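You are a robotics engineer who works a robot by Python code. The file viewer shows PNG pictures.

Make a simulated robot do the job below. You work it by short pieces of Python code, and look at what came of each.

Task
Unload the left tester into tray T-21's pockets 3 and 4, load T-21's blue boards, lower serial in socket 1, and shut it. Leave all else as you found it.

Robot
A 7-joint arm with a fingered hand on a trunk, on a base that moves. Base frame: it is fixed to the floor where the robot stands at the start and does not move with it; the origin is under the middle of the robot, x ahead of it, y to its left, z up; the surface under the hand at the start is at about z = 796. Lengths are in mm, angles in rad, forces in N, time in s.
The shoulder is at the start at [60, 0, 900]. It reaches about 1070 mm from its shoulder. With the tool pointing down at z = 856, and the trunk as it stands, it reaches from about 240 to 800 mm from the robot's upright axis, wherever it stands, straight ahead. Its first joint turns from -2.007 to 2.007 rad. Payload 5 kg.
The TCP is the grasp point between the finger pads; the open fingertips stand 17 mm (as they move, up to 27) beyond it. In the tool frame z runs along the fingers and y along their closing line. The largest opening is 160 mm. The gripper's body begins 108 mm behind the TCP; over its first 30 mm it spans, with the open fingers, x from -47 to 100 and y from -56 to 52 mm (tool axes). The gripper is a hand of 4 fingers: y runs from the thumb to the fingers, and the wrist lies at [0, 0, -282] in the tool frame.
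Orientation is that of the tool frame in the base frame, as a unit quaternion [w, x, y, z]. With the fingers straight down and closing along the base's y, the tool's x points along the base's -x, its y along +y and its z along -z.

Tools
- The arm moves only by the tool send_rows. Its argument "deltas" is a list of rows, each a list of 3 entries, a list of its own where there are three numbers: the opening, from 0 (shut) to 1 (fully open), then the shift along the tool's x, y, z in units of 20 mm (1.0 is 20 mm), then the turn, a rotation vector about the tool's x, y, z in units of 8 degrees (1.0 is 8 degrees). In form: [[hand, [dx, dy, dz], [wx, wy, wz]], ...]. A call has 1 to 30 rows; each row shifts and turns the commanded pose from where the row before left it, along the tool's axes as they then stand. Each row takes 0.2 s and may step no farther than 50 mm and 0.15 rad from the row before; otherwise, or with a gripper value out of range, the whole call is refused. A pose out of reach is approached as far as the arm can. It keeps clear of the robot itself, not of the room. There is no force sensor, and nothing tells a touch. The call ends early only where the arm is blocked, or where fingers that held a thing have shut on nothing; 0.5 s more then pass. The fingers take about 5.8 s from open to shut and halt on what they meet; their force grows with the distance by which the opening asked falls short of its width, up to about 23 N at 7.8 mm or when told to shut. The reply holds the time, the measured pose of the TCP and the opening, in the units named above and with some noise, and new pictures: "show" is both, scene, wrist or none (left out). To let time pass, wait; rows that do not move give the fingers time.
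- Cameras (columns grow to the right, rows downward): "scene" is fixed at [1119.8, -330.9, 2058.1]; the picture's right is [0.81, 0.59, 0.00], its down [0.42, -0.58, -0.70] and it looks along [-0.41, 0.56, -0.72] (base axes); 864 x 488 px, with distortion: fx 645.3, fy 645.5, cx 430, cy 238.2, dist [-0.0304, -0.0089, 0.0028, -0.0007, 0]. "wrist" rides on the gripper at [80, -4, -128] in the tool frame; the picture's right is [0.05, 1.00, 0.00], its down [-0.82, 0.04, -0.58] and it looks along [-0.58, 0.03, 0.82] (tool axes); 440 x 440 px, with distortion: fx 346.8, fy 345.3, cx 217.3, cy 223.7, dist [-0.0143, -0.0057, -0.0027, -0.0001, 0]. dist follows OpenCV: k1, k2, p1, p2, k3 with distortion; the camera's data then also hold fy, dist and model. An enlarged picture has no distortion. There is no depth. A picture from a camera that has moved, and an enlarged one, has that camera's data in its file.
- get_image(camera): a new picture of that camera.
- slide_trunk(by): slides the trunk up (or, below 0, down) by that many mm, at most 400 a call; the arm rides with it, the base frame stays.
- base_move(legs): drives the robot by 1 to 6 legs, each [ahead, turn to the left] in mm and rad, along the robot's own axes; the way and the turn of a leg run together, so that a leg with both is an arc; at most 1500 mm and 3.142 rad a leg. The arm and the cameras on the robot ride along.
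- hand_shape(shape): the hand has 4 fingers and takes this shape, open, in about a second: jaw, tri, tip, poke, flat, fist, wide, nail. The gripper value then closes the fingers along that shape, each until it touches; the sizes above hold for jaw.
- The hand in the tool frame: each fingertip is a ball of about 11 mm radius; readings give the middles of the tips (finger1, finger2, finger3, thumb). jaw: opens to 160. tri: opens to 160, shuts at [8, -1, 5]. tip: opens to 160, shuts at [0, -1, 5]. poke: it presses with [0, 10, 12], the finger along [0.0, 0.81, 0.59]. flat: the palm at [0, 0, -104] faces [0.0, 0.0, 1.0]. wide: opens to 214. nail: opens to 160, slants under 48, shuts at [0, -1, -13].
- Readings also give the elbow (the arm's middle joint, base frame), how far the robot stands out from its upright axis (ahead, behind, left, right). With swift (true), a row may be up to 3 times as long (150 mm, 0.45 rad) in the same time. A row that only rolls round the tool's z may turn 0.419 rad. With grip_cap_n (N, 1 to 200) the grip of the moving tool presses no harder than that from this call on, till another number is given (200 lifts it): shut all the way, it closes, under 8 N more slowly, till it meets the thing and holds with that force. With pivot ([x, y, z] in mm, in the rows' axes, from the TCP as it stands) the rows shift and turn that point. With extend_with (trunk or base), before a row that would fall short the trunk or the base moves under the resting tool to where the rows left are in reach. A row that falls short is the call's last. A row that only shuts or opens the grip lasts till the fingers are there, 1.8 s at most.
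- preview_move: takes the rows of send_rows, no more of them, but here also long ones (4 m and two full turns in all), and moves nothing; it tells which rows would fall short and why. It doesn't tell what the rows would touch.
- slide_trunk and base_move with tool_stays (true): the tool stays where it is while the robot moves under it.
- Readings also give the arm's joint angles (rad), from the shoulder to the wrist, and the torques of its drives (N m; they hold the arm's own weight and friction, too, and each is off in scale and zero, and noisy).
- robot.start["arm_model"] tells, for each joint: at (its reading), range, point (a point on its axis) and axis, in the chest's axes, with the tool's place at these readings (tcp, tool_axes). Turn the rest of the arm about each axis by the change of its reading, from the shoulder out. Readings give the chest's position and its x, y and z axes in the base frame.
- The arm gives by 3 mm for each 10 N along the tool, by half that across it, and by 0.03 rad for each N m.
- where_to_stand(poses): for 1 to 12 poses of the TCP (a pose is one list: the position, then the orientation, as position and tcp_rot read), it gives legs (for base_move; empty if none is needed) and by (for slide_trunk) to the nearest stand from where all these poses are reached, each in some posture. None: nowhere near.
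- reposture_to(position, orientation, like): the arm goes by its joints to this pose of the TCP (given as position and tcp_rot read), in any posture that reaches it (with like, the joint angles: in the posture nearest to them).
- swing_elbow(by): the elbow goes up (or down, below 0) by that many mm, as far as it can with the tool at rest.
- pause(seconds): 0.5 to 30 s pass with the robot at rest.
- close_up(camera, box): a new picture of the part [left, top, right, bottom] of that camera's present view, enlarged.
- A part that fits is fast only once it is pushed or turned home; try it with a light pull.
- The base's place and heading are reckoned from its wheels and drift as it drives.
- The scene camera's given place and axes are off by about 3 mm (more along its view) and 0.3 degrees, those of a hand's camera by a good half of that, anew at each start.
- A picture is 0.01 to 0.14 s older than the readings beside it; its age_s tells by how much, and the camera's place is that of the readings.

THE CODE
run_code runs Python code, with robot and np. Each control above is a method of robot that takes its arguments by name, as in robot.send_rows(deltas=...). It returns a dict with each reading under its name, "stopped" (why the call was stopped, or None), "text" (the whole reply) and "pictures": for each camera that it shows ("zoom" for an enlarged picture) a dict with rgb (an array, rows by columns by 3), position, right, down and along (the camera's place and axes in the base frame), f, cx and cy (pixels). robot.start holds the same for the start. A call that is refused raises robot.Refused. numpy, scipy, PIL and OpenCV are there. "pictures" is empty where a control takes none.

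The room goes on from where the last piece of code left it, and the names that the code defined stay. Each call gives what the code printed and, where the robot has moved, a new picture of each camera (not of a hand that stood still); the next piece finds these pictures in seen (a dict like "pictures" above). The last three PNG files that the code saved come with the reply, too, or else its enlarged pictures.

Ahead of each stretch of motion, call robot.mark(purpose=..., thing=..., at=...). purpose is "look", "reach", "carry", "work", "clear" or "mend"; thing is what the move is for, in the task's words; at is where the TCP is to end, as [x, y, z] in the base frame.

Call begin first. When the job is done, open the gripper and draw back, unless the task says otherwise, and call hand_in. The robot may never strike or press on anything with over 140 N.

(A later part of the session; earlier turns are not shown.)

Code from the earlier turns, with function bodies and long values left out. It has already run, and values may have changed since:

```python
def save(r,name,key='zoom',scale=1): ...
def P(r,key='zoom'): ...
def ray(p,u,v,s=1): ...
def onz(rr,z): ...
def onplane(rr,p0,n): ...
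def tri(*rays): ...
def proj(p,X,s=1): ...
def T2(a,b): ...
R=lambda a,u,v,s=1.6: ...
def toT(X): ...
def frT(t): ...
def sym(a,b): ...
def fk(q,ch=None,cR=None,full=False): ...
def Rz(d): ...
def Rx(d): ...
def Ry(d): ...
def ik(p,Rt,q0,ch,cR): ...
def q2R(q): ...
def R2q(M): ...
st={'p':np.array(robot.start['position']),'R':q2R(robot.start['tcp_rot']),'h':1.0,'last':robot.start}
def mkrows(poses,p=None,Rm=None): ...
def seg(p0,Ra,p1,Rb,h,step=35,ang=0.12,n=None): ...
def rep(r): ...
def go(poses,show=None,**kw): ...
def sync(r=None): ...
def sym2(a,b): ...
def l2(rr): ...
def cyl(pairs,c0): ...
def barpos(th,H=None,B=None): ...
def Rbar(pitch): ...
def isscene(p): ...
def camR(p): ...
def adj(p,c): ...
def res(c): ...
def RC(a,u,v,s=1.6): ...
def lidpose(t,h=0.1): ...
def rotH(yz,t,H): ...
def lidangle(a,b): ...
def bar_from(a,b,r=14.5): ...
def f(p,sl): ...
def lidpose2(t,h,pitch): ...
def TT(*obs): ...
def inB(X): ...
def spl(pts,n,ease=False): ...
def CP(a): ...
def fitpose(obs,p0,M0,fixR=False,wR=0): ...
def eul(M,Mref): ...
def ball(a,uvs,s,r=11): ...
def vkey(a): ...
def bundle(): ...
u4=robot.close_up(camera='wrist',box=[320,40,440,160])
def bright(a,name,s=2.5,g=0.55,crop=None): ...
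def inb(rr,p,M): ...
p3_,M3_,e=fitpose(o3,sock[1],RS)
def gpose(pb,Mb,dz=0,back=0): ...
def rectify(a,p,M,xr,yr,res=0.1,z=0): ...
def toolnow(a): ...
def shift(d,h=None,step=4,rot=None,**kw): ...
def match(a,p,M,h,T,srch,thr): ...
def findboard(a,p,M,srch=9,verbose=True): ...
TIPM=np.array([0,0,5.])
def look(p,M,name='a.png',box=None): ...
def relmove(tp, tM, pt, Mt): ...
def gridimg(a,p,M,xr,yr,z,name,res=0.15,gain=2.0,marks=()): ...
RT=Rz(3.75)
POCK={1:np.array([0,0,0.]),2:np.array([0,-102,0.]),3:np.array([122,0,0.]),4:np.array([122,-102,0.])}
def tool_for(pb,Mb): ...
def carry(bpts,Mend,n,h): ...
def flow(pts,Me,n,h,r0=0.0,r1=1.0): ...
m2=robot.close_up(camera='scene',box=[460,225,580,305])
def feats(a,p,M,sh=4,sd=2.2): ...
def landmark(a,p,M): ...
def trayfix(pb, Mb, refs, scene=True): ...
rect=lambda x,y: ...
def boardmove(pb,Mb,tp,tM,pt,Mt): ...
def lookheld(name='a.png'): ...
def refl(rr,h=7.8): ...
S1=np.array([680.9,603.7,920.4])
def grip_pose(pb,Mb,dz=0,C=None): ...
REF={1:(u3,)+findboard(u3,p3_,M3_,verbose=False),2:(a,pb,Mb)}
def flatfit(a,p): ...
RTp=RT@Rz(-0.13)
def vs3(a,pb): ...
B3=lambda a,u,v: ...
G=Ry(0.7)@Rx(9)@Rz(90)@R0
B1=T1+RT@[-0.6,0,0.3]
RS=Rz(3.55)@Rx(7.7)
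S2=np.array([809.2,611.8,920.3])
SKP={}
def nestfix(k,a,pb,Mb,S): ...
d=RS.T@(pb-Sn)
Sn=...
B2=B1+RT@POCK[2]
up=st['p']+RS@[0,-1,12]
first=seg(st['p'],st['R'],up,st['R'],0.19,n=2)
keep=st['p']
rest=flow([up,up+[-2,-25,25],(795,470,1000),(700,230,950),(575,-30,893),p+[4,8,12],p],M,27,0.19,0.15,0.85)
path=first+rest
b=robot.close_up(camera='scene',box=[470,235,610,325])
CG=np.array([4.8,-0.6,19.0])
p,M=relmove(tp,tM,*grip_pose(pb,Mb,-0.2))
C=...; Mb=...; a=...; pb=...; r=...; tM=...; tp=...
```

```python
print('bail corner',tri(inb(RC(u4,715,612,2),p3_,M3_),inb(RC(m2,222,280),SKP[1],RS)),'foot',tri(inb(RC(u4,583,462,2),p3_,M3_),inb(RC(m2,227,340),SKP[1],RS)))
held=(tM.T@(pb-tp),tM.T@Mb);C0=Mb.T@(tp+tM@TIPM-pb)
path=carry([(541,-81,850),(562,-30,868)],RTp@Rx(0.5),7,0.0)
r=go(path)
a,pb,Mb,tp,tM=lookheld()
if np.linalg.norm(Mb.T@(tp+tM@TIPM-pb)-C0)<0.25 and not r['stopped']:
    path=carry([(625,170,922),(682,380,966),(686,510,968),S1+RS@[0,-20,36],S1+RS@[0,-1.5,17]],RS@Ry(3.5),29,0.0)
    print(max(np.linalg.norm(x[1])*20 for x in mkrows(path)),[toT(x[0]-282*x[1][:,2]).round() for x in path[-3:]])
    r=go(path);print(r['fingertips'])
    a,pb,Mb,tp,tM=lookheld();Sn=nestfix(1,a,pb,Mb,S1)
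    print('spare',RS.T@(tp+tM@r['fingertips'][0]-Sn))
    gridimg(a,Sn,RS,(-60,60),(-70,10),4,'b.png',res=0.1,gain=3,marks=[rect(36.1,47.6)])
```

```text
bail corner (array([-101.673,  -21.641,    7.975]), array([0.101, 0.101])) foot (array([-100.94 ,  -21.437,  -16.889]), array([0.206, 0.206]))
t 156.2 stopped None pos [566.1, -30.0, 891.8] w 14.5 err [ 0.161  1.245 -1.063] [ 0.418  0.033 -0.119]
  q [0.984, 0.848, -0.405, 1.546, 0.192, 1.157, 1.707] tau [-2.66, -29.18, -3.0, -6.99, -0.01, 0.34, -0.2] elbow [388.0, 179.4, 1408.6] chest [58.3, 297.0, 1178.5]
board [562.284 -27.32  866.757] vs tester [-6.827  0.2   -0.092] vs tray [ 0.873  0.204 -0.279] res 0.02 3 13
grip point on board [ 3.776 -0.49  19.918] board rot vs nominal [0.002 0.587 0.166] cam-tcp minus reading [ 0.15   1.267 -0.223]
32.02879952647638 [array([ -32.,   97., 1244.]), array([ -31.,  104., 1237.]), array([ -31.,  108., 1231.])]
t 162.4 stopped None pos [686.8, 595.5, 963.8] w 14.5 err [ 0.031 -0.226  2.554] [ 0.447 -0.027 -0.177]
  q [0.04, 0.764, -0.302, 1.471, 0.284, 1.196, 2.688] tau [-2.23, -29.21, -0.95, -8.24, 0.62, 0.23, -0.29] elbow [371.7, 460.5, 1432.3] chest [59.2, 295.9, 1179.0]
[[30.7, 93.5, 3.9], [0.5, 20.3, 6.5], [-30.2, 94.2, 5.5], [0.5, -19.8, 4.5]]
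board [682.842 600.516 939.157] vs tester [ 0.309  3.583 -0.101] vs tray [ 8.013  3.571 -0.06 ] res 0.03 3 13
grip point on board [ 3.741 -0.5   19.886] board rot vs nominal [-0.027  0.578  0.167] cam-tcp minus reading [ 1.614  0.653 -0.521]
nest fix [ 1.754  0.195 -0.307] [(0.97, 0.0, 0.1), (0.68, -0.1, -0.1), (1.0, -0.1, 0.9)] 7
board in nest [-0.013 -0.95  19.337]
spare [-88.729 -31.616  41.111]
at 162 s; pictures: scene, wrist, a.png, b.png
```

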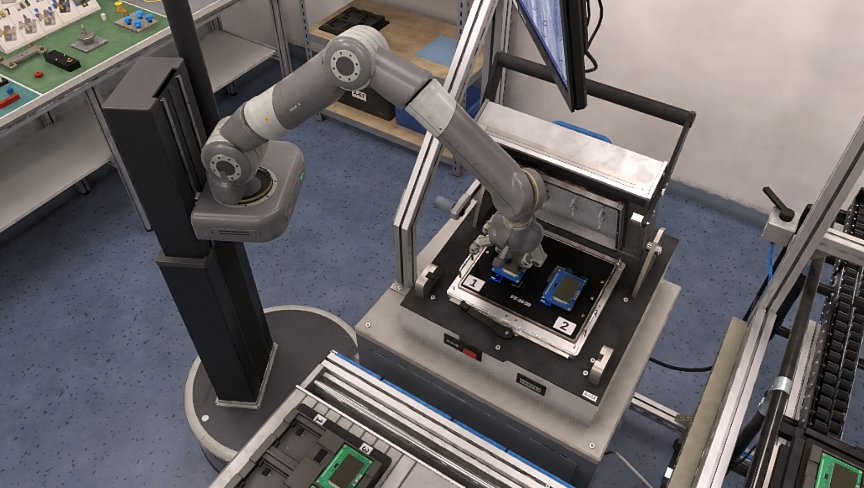

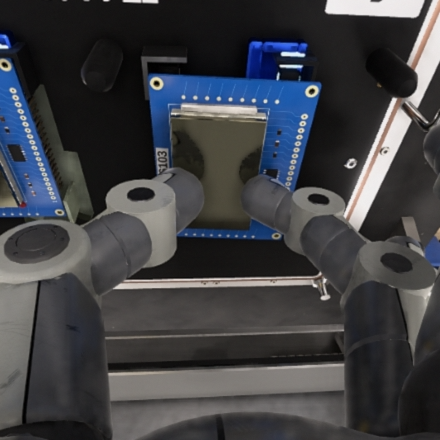

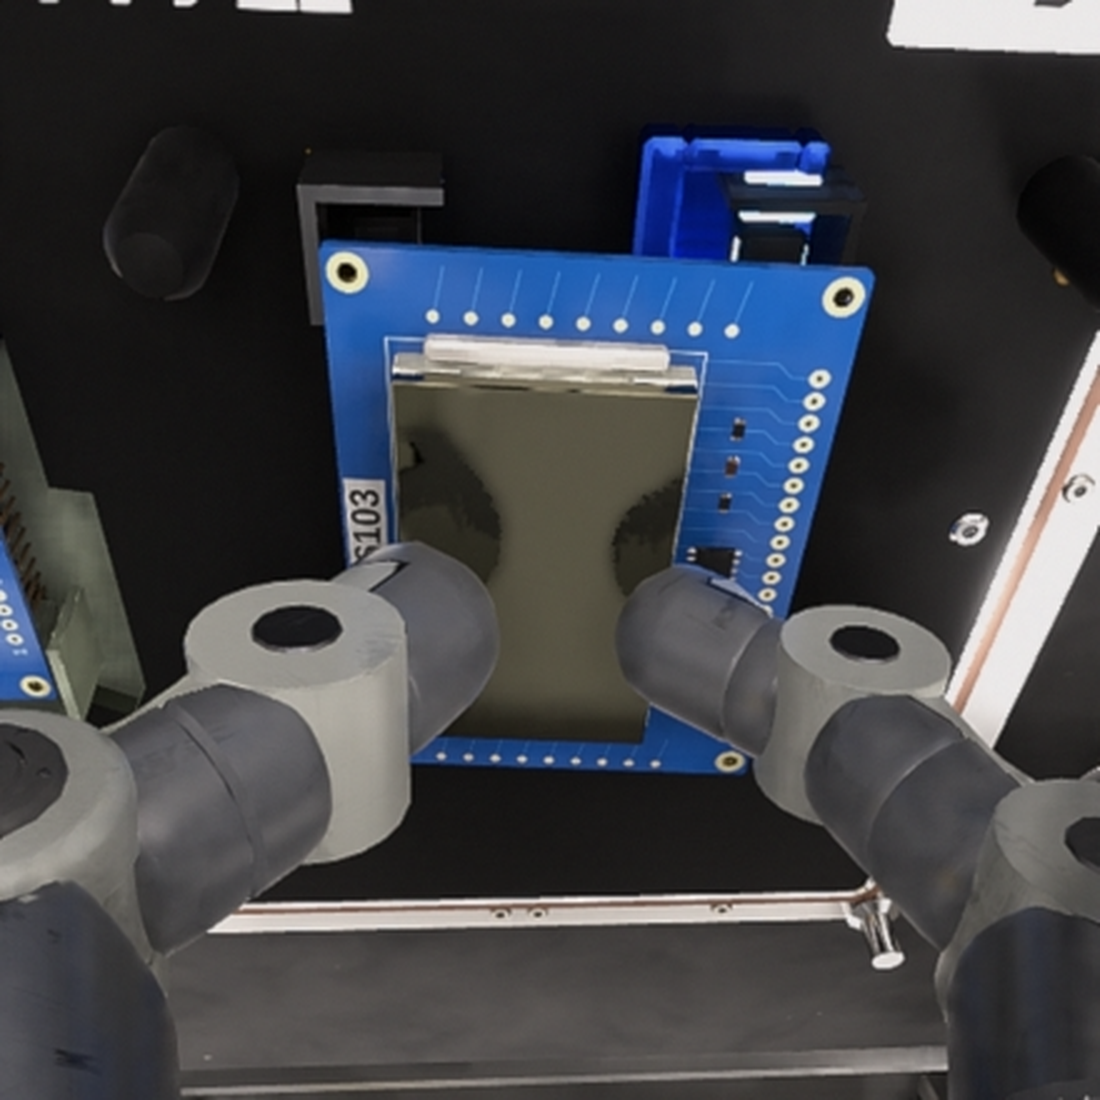

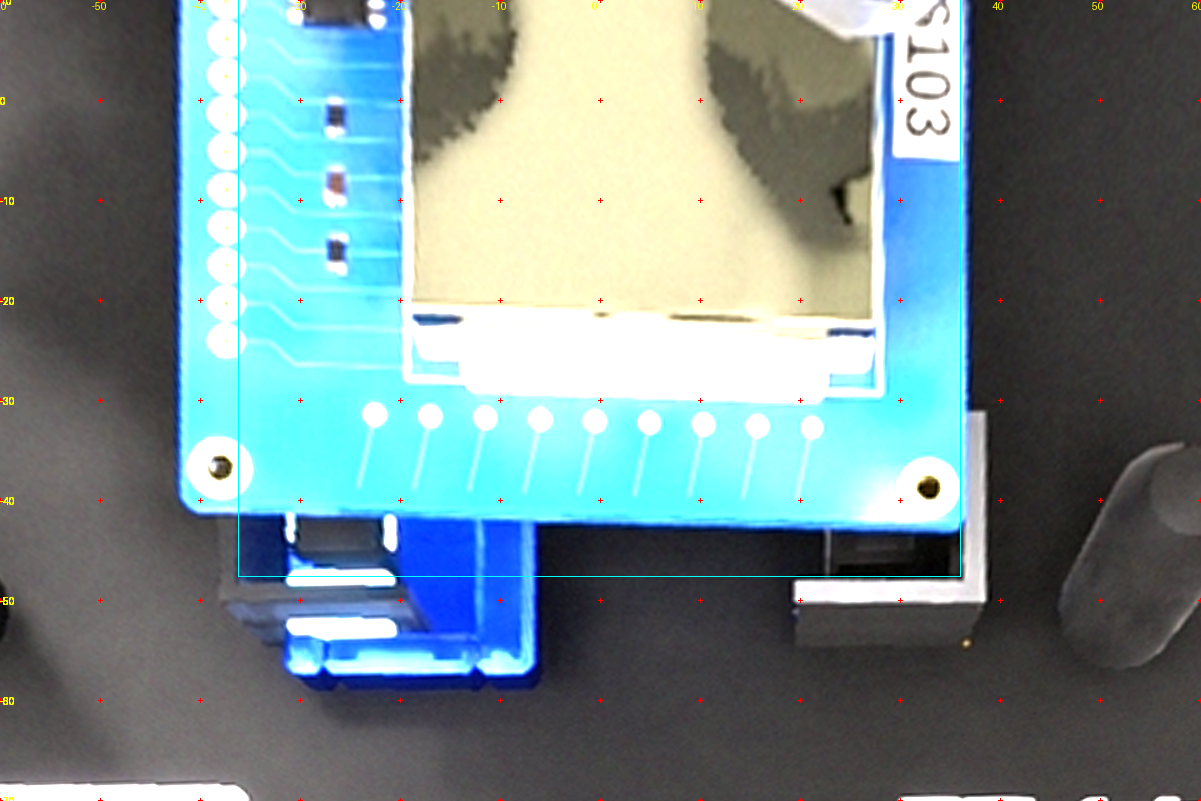

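```python
p,M=boardmove(pb,Mb,tp,tM,Sn+RS@[0.15,-0.3,8.2],RS@Ry(1.2))
r=go(flow([st['p'],p],M,5,0.0,0,0.6));print(r['fingertips'])
a,pb,Mb,tp,tM=lookheld();Sn=nestfix(1,a,pb,Mb,S1)
```

```text
t 163.7 stopped None pos [685.5, 599.0, 951.9] w 14.5 err [-0.272  1.083  1.38 ] [ 0.596 -0.024  0.115]
  q [0.026, 0.752, -0.298, 1.524, 0.332, 1.1, 2.691] tau [-1.74, -28.77, -1.17, -8.07, 0.57, 0.17, -0.22] elbow [369.6, 461.4, 1434.1] chest [58.9, 295.9, 1179.0]
[[30.7, 93.5, 3.9], [0.5, 20.3, 6.5], [-30.2, 94.2, 5.5], [0.5, -19.8, 4.5]]
board [682.35  604.431 928.734] vs tester [0.167 1.334 0.164] vs tray [7.869 1.307 0.054] res 0.04 3 13
grip point on board [ 3.734 -0.496 19.883] board rot vs nominal [-0.022  0.606  0.171] cam-tcp minus reading [1.449 1.066 1.155]
nest fix [2.383 0.97  0.309] [(0.97, 0.0, 0.0), (0.73, -0.1, 0.1), (0.99, 0.3, 0.4)] 7
board in nest [-0.89   0.781  7.864]
at 164 s; pictures: scene, wrist, a.png
```

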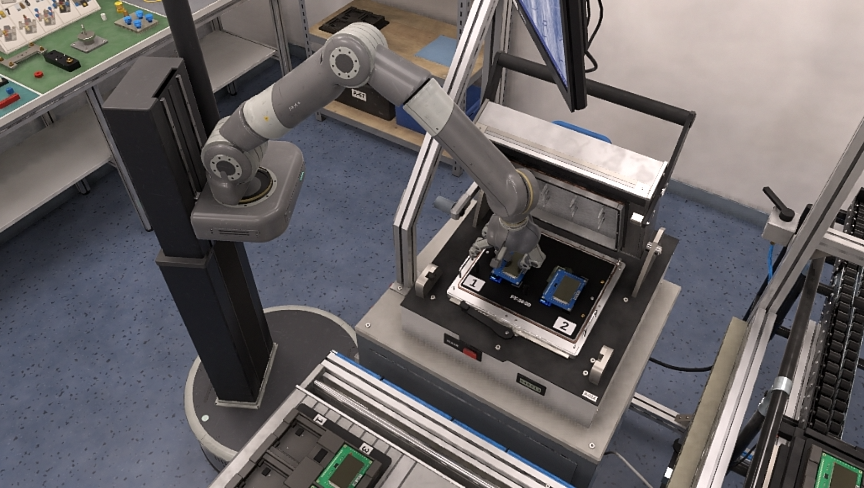

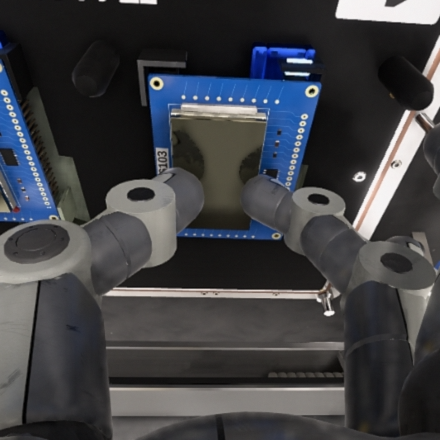

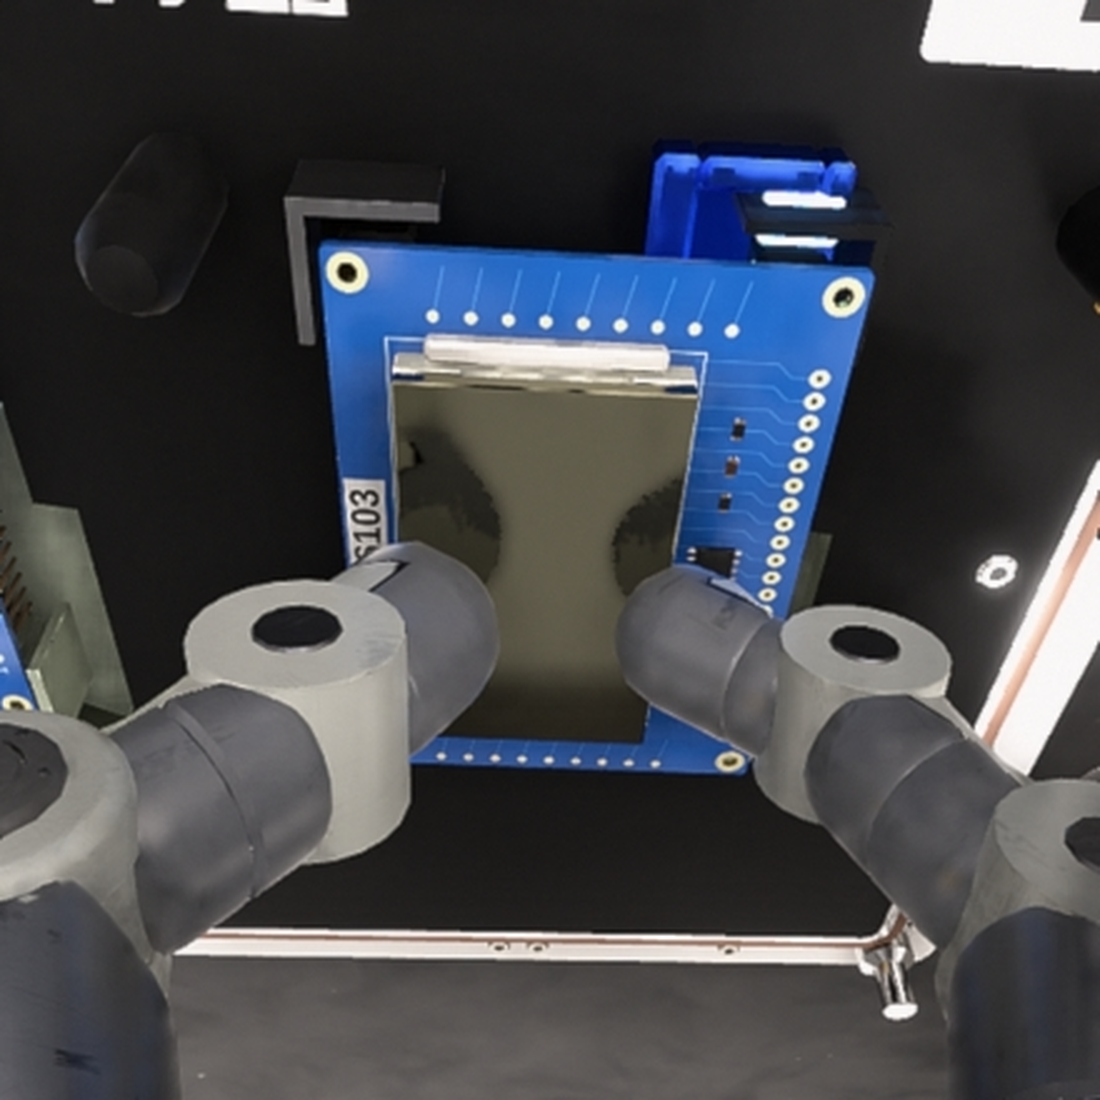

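```python
p,M=boardmove(pb,Mb,tp,tM,Sn+RS@[0.1,-0.4,6.8],RS@Ry(0.9))
r=go(seg(st['p'],st['R'],p,M,0.0,n=2))
a,pb,Mb,tp,tM=lookheld();Sn=nestfix(1,a,pb,Mb,S1);d=RS.T@(pb-Sn)
if abs(d[0]-.1)<0.7 and abs(d[1]+.3)<0.7:
    r=shift(RS@[(0.1-d[0])*.7,(-.3-d[1])*.7,0.4-d[2]],step=2);print(r['fingertips'])
    a,pb,Mb,tp,tM=lookheld();Sn=nestfix(1,a,pb,Mb,S1);d=RS.T@(pb-Sn)
    if d[2]<1.8 and np.abs(eul(Mb,RS)).max()<1.4:
        robot.mark(purpose='clear',thing="blue board SN 6103 in socket 1",at=st['p'].tolist())
        r=go([(st['p'],st['R'],0.19)]);print(r['fingertips'])
        a,pb,Mb,tp,tM=look(Sn,RS,box=[50,0,390,340]);Sn=nestfix(1,a,pb,Mb,S1)
```

```text
t 164.6 stopped None pos [685.0, 598.4, 951.8] w 14.5 err [-1.63   1.404  2.449] [0.332 0.151 0.225]
  q [0.021, 0.756, -0.304, 1.524, 0.33, 1.093, 2.697] tau [-1.91, -27.87, -1.22, -8.4, 0.34, 0.31, -0.2] elbow [366.9, 465.3, 1433.8] chest [59.0, 296.0, 1179.0]
board [682.513 602.556 927.12 ] vs tester [-0.32   1.015  0.156] vs tray [7.381 0.99  0.024] res 0.05 3 13
grip point on board [ 3.745 -0.491 19.87 ] board rot vs nominal [-0.037  0.576  0.169] cam-tcp minus reading [ 1.975 -0.008 -0.31 ]
nest fix [1.312 0.094 0.615] [(0.97, 0.0, 0.0), (0.75, -0.1, 0.1), (1.0, 0.5, 0.0)] 7
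board in nest [ 0.228 -0.424  6.21 ]
t 165.5 stopped None pos [689.0, 597.4, 949.1] w 14.5 err [ 2.513 -0.454  5.495] [-0.024  0.954  0.26 ]
  q [0.023, 0.771, -0.305, 1.503, 0.319, 1.115, 2.7] tau [-3.45, -23.79, -0.64, -5.07, 0.19, 0.21, -0.21] elbow [372.9, 463.4, 1430.9] chest [59.0, 295.8, 1179.1]
[[30.5, 95.2, 4.1], [0.5, 20.3, 6.5], [-30.2, 94.2, 5.5], [0.5, -19.8, 4.5]]
board [683.638 603.119 924.829] vs tester [-0.297  1.835  0.029] vs tray [ 7.406  1.817 -0.048] res 0.05 3 13
grip point on board [ 3.792 -0.473 19.887] board rot vs nominal [0.051 0.564 0.196] cam-tcp minus reading [-0.503  1.593  0.055]
nest fix [1.227 0.718 0.84 ] [(0.97, 0.0, 0.1), (0.76, -0.2, 0.1), (1.0, 0.1, 0.1)] 7
board in nest [ 1.469 -0.867  3.65 ]
at 165 s; pictures: scene, wrist, a.png
```

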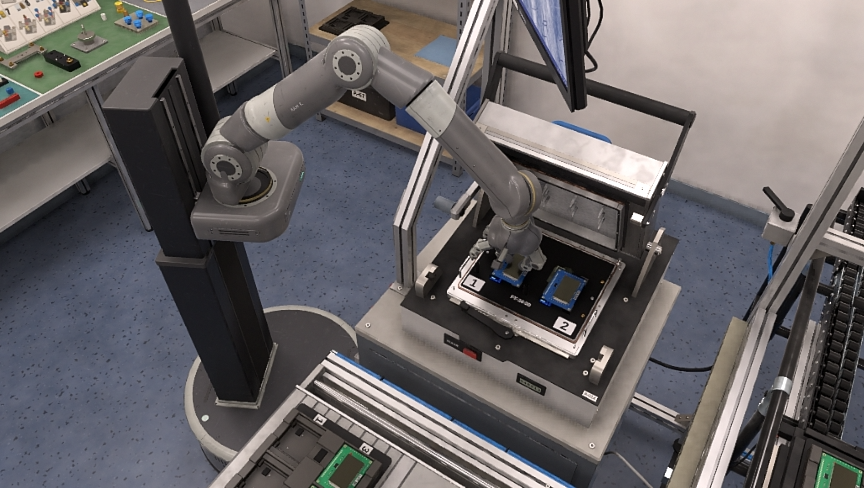

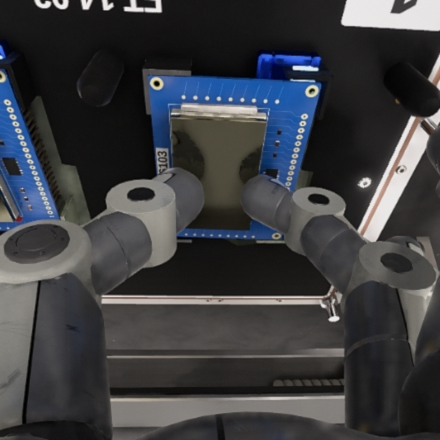

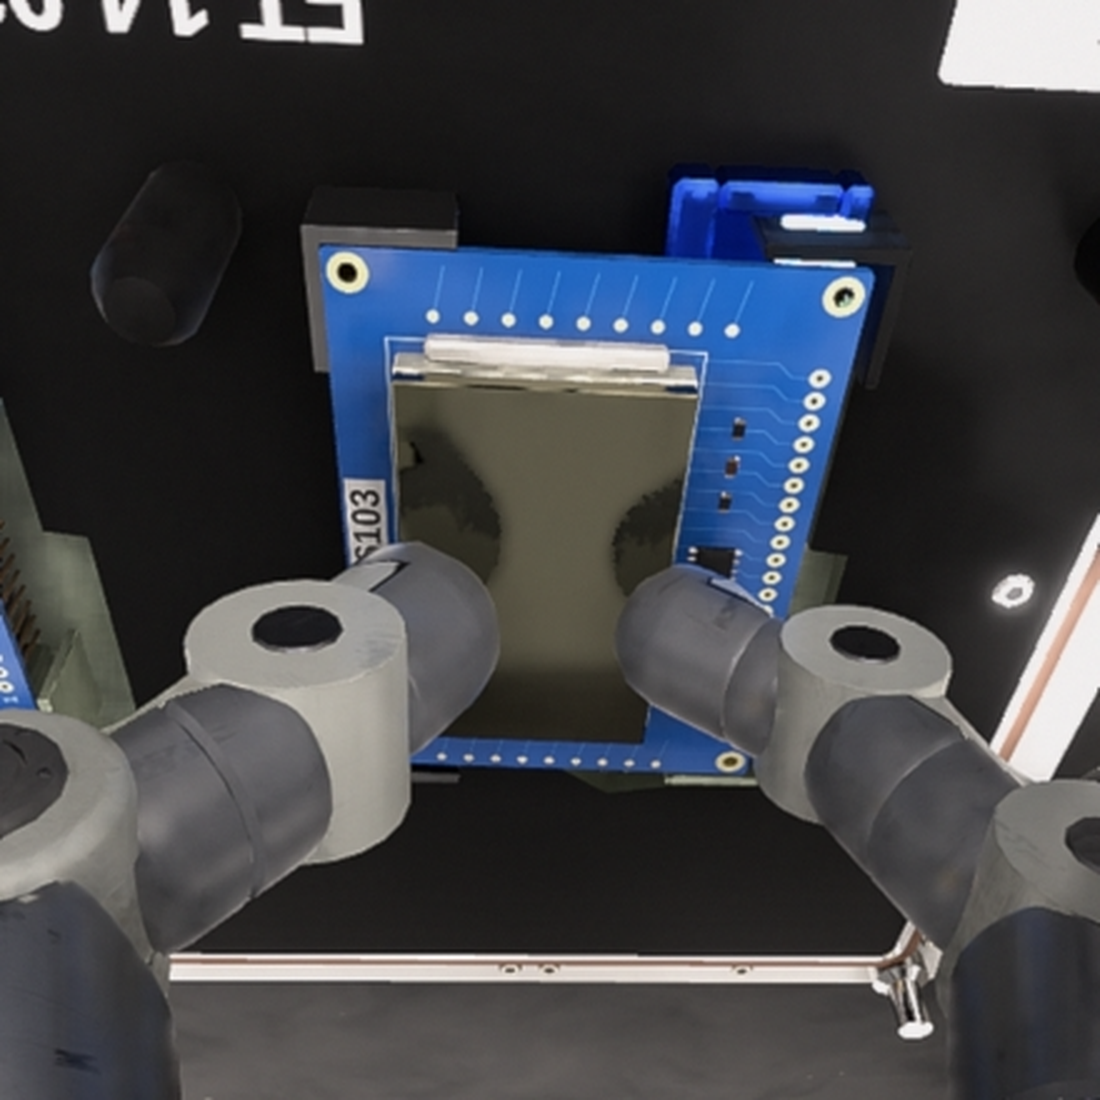

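```python
robot.mark(purpose='clear',thing="blue board SN 6103 in socket 1",at=st['p'].tolist())
p=st['p']+RS@[0,0,1.8]
r=go([(p,st['R'],0.0),(p,st['R'],0.19)]);print(r['fingertips'])
a,pb,Mb,tp,tM=look(Sn,RS,box=[50,0,390,340]);Sn=nestfix(1,a,pb,Mb,S1)
```

```text
t 166.5 stopped None pos [686.9, 597.2, 946.2] w 30.6 err [ 0.398 -0.413  0.811] [ 0.575 -0.037 -0.133]
  q [0.023, 0.761, -0.3, 1.531, 0.347, 1.073, 2.697] tau [-2.28, -28.76, -1.31, -7.5, 0.49, 0.14, -0.22] elbow [371.0, 465.6, 1435.7] chest [59.0, 296.0, 1179.0]
[[29.8, 124.4, -13.8], [0.2, 26.0, 6.4], [-30.0, 124.5, -14.6], [0.6, -28.3, 3.9]]
board [683.241 602.437 923.404] vs tester [-0.714  3.865  0.168] vs tray [6.99  3.836 0.228] res 0.05 4 14
grip point on board [ 1.987 -0.222 17.832] board rot vs nominal [-0.707  3.696  0.494] cam-tcp minus reading [-0.174  1.651 -0.506]
nest fix [0.846 0.162 0.85 ] [(0.94, -0.1, 0.0), (0.79, -0.2, 0.1), (1.0, 0.0, -0.1)] 7
board in nest [ 1.413 -1.152  2.316]
at 167 s; pictures: scene, wrist, a.png
```

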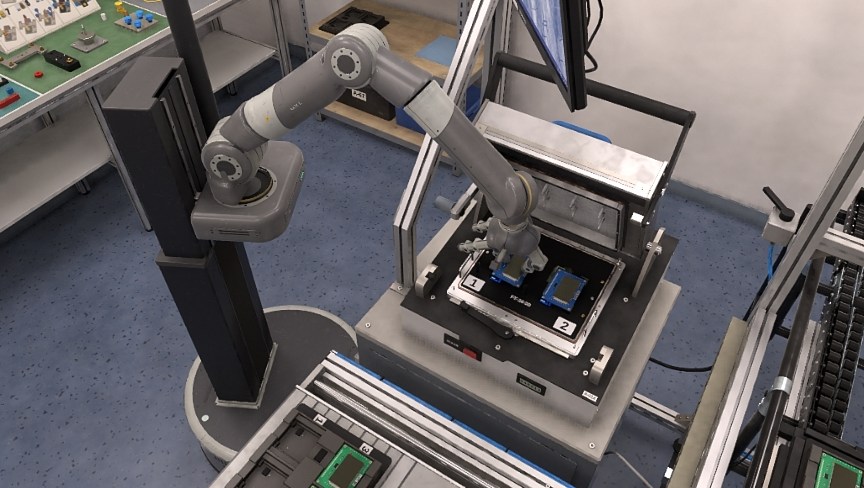

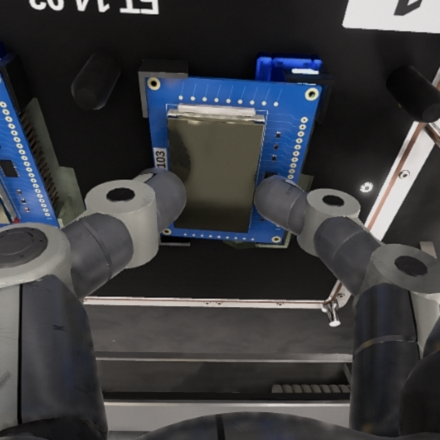

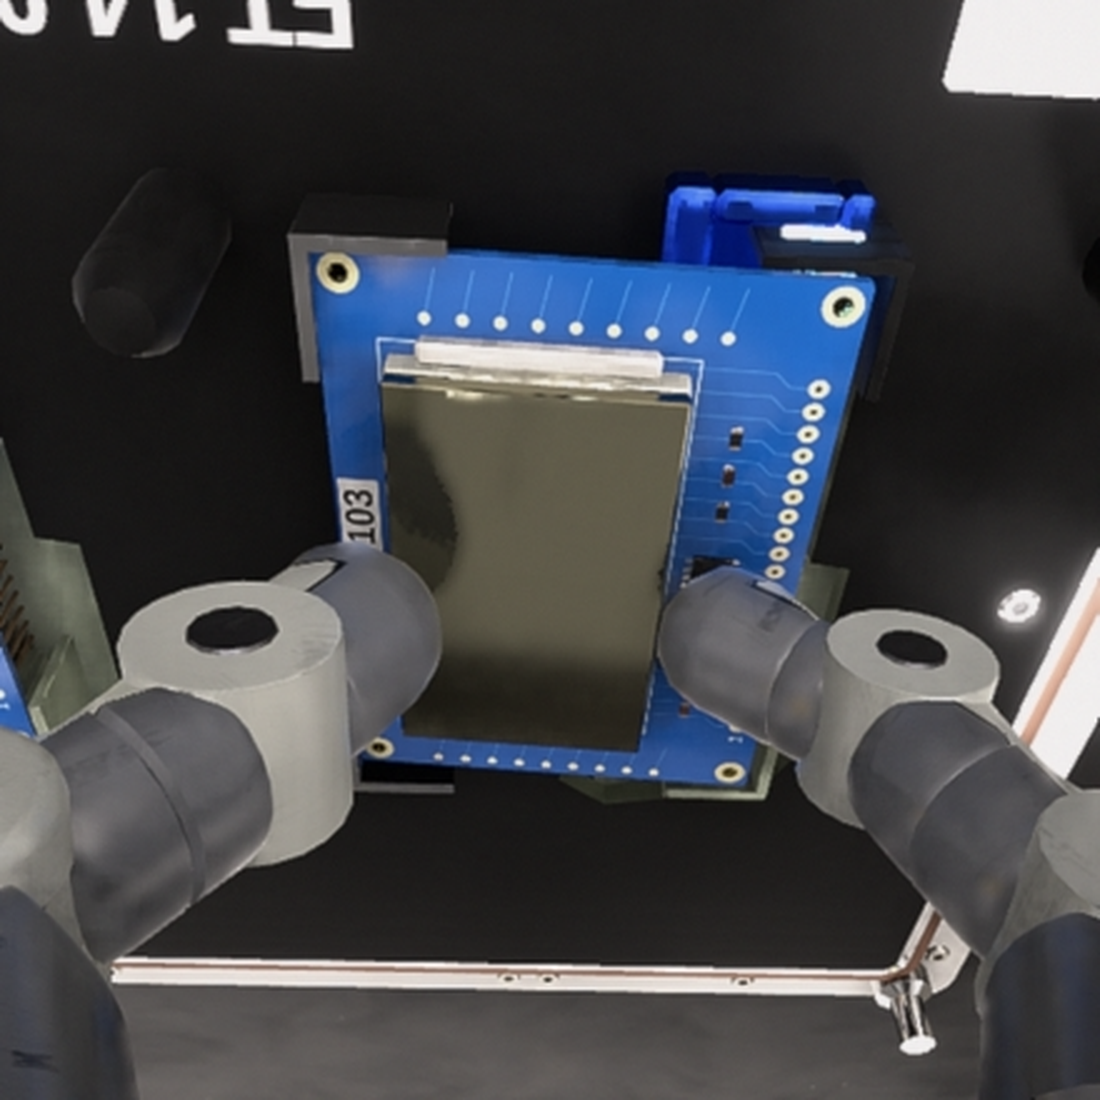

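```python
import inspect
a,pb,Mb,tp,tM=look(pb,Mb,name=None,box=[50,0,390,340])
bright(a,'a.png',s=2.5)
Sn=nestfix(1,a,pb,Mb,S1)
print(eul(Mb,RS))
b=robot.close_up(camera='scene',box=[490,245,570,305]);bright(b,'b.png',s=1.6)
c=robot.get_image(camera='scene');save(c,'c.png',key='scene',scale=1.4)
print(TIPM,G,CG)
```

```text
board [683.241 602.437 923.405] vs tester [-0.714  3.866  0.169] vs tray [6.99  3.836 0.228] res 0.05 4 14
grip point on board [ 1.987 -0.222 17.831] board rot vs nominal [-0.707  3.697  0.495] cam-tcp minus reading [-0.174  1.651 -0.506]
nest fix [0.843 0.164 0.845] [(0.94, -0.1, 0.0), (0.79, -0.2, 0.1), (1.0, -0.1, -0.1)] 7
board in nest [ 1.415 -1.155  2.321]
[-0.714  3.866  0.169]
[0. 0. 5.] [[-0.002 -1.    -0.012]
 [-0.988  0.     0.156]
 [-0.156  0.012 -0.988]] [ 4.8 -0.6 19. ]
at 167 s; pictures: a.png, b.png, c.png
```

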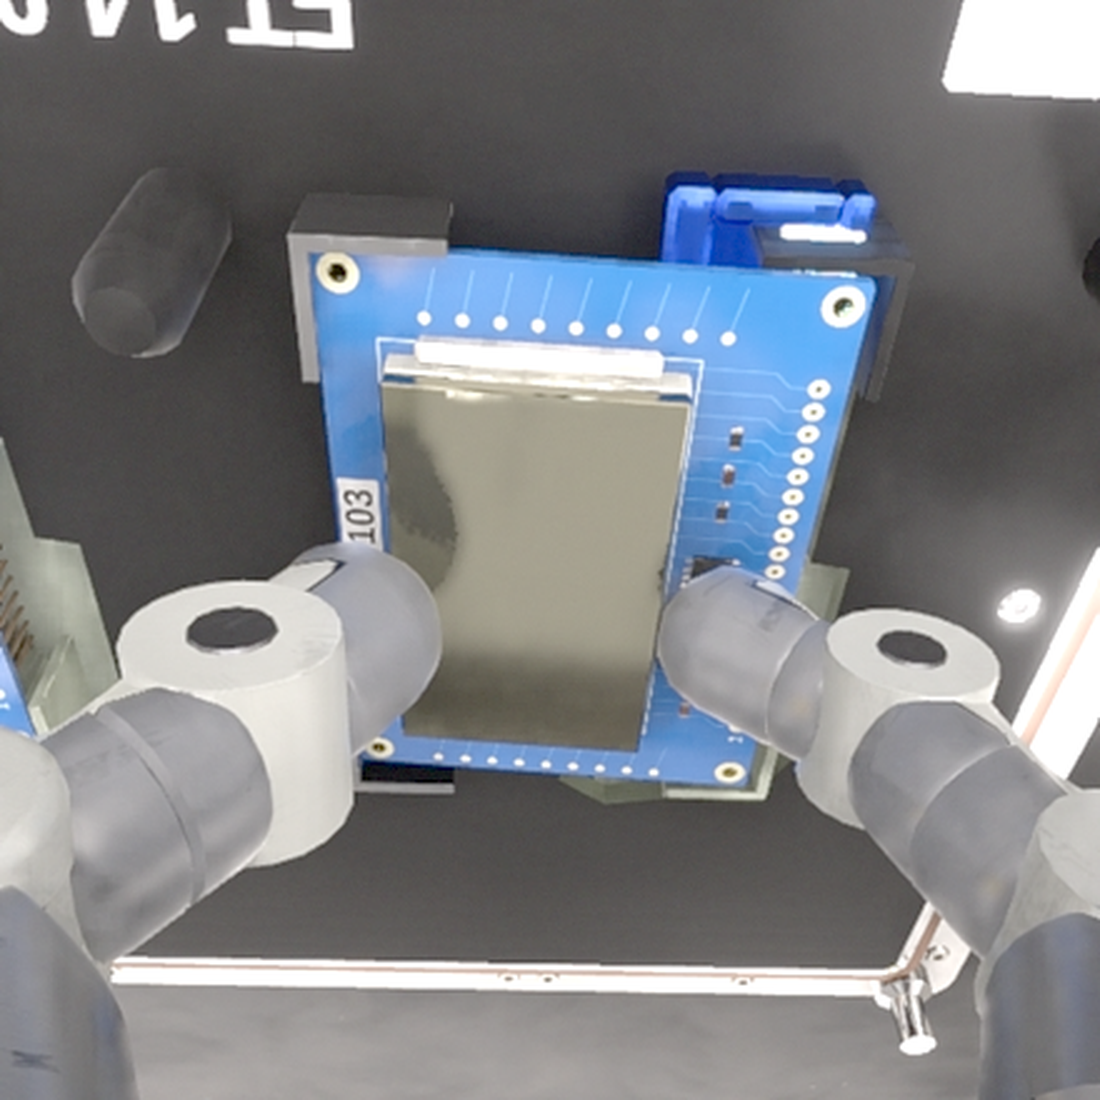

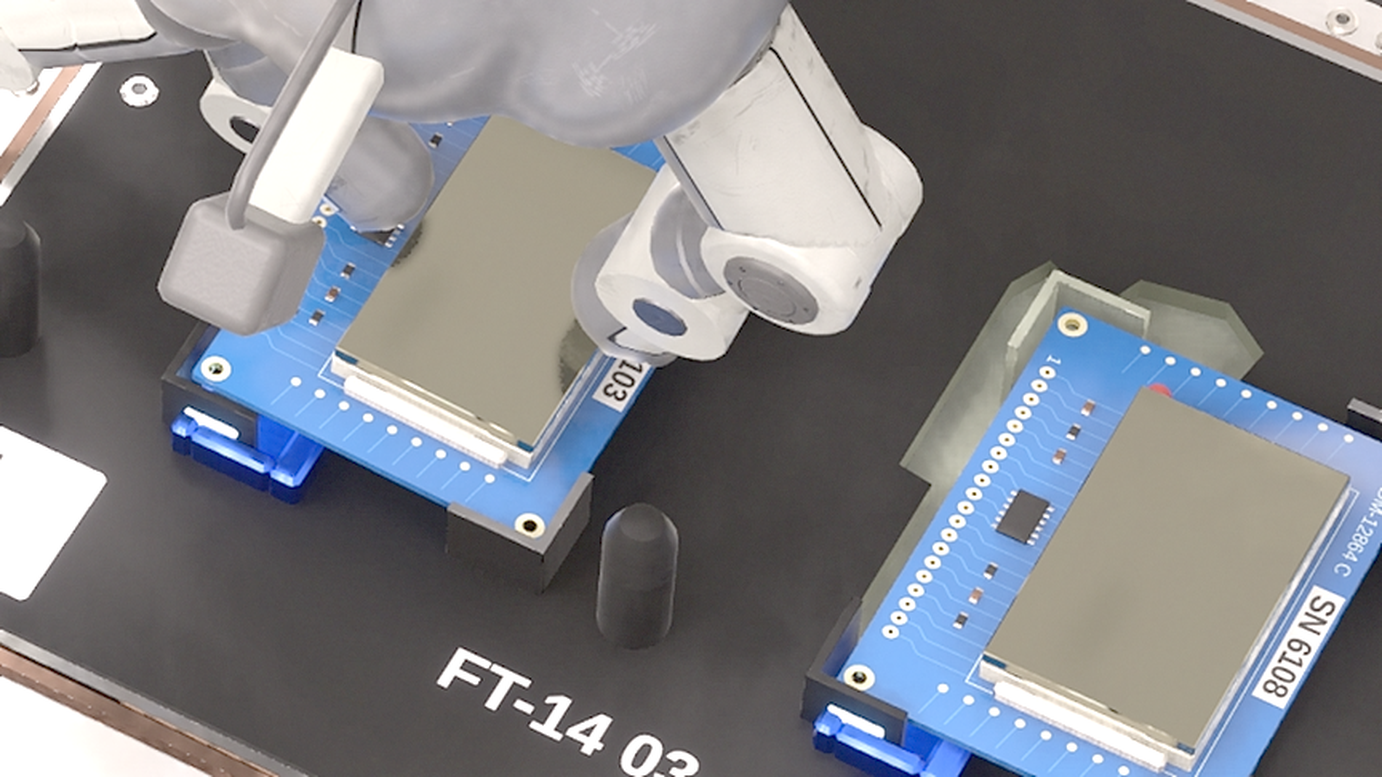

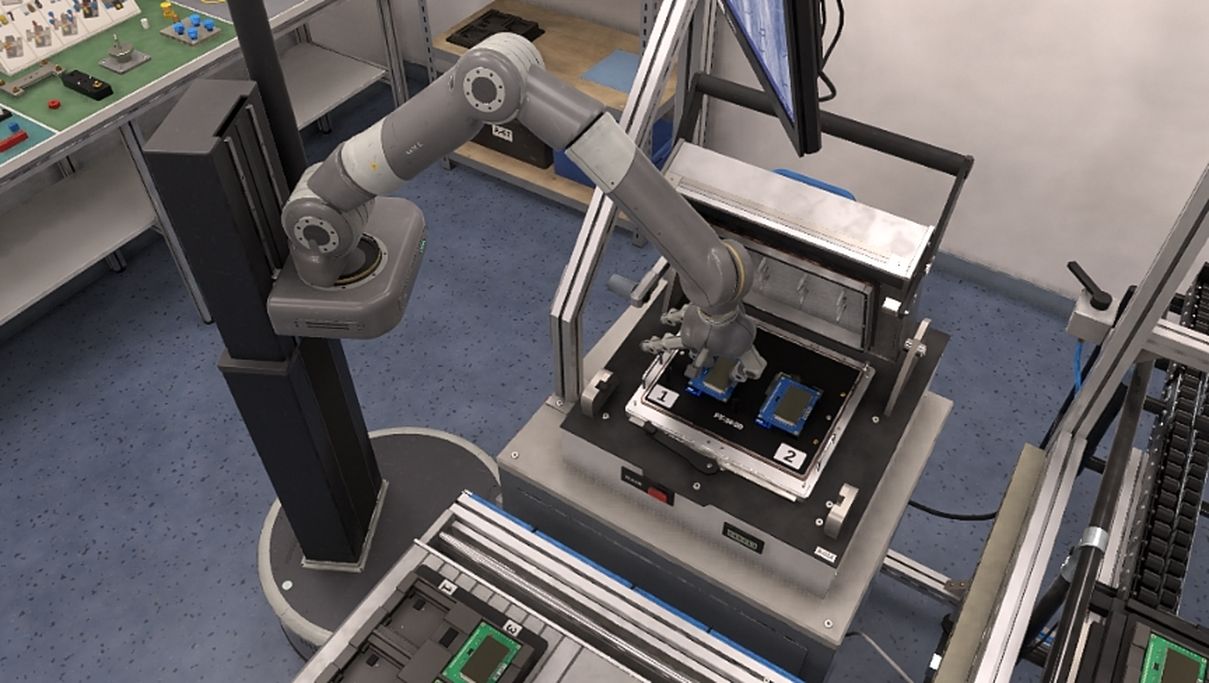

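```python
z1=robot.close_up(camera='wrist',box=[250,45,340,135]);bright(z1,'a.png',s=2.2,g=0.45)
z2=robot.close_up(camera='wrist',box=[210,180,320,290]);bright(z2,'b.png',s=2.2,g=0.5)
z3=robot.close_up(camera='scene',box=[495,258,527,282]);bright(z3,'c.png',s=1.6,g=0.5)
for k,t in enumerate(st['last']['fingertips']):
    W=tp+tM@np.array(t);print(k,'board',Mb.T@(W-pb),'nest',RS.T@(W-Sn))
```

```text
0 board [-123.232  -31.657   24.813] nest [-119.757  -32.809   35.778]
1 board [-23.902   0.047  15.062] nest [-21.417  -0.979  18.959]
2 board [-123.378   27.152   35.682] nest [-119.368   26.132   45.905]
3 board [30.189 -1.25  20.291] nest [32.908 -2.074 20.544]
at 167 s; pictures: a.png, b.png, c.png
```

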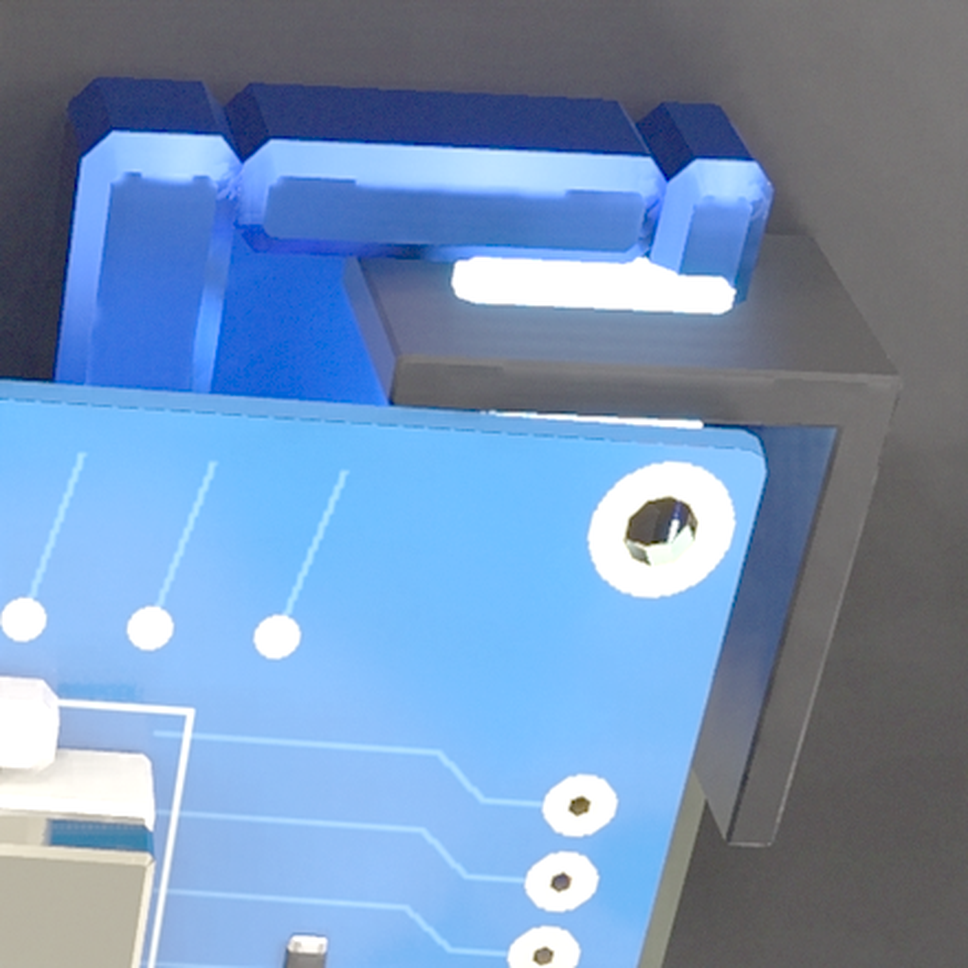

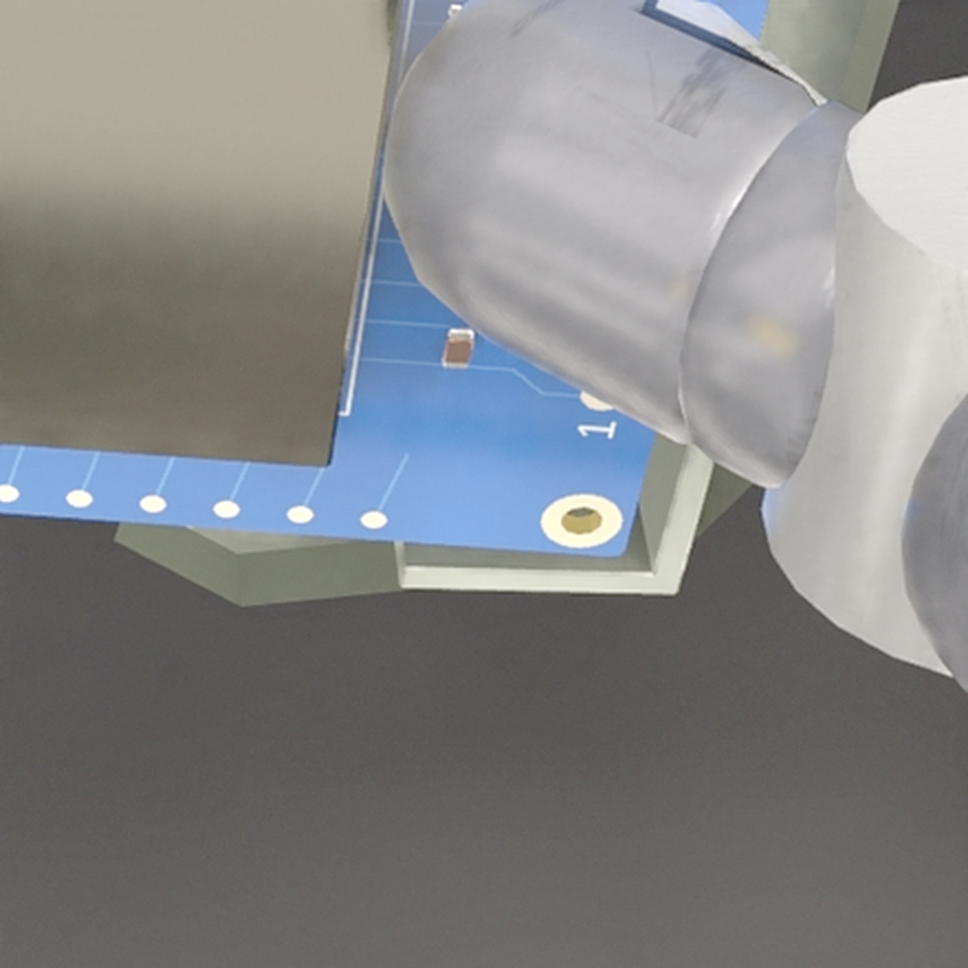

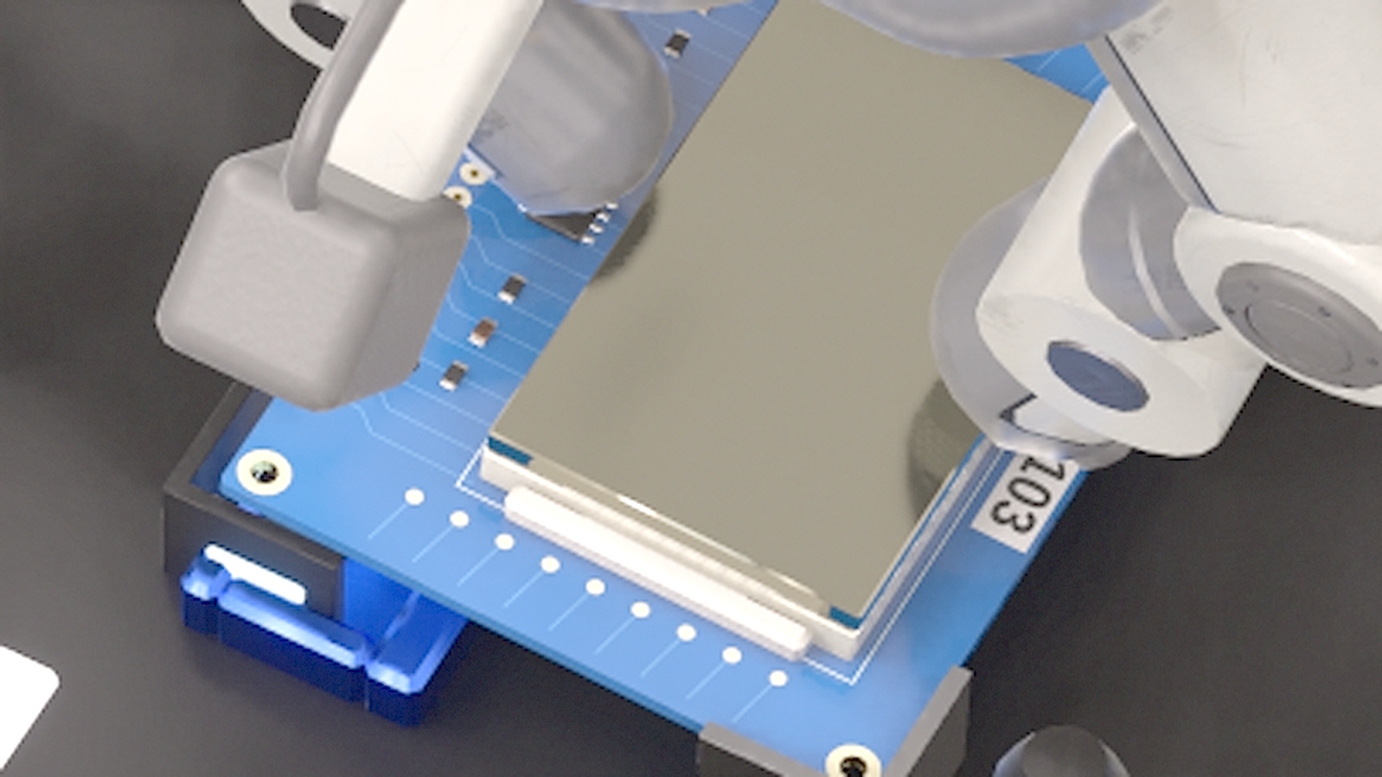

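```python
ra,rp,rM=REF[1];bright(ra,'a.png',s=2.5,g=0.5)
ra2,rp2,rM2=REF[2];bright(ra2,'b.png',s=2.5,g=0.5)
import os,glob
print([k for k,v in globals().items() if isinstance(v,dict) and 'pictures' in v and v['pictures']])
print(sorted(glob.glob('*.png')))
print(held[0],eul(held[1],G.T), held[1].T@(TIPM-held[0]))
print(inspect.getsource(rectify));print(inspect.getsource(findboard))
```

```text
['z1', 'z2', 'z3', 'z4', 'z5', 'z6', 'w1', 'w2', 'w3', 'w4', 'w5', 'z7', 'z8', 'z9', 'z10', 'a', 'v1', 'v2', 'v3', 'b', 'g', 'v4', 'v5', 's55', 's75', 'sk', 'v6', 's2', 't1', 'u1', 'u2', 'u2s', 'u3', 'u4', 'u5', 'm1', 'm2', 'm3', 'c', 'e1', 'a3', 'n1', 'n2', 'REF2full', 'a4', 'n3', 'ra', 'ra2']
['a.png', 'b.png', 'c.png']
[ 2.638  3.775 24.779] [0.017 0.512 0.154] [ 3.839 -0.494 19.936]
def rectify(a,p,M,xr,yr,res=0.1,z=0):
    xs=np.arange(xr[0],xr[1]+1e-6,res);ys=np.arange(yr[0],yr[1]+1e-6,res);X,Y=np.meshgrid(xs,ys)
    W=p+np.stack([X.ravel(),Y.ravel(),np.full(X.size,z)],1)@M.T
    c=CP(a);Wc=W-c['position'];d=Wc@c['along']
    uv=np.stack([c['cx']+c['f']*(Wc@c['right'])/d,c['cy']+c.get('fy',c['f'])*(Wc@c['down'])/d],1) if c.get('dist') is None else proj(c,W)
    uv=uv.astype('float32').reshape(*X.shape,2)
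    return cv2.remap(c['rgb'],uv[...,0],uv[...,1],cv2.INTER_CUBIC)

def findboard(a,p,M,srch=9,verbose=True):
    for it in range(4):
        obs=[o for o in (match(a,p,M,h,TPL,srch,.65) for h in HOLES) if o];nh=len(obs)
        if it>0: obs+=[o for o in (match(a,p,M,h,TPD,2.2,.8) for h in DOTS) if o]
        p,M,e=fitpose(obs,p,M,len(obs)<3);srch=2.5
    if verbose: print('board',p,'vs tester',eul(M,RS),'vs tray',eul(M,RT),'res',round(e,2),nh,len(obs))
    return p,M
at 167 s; pictures: a.png, b.png
```

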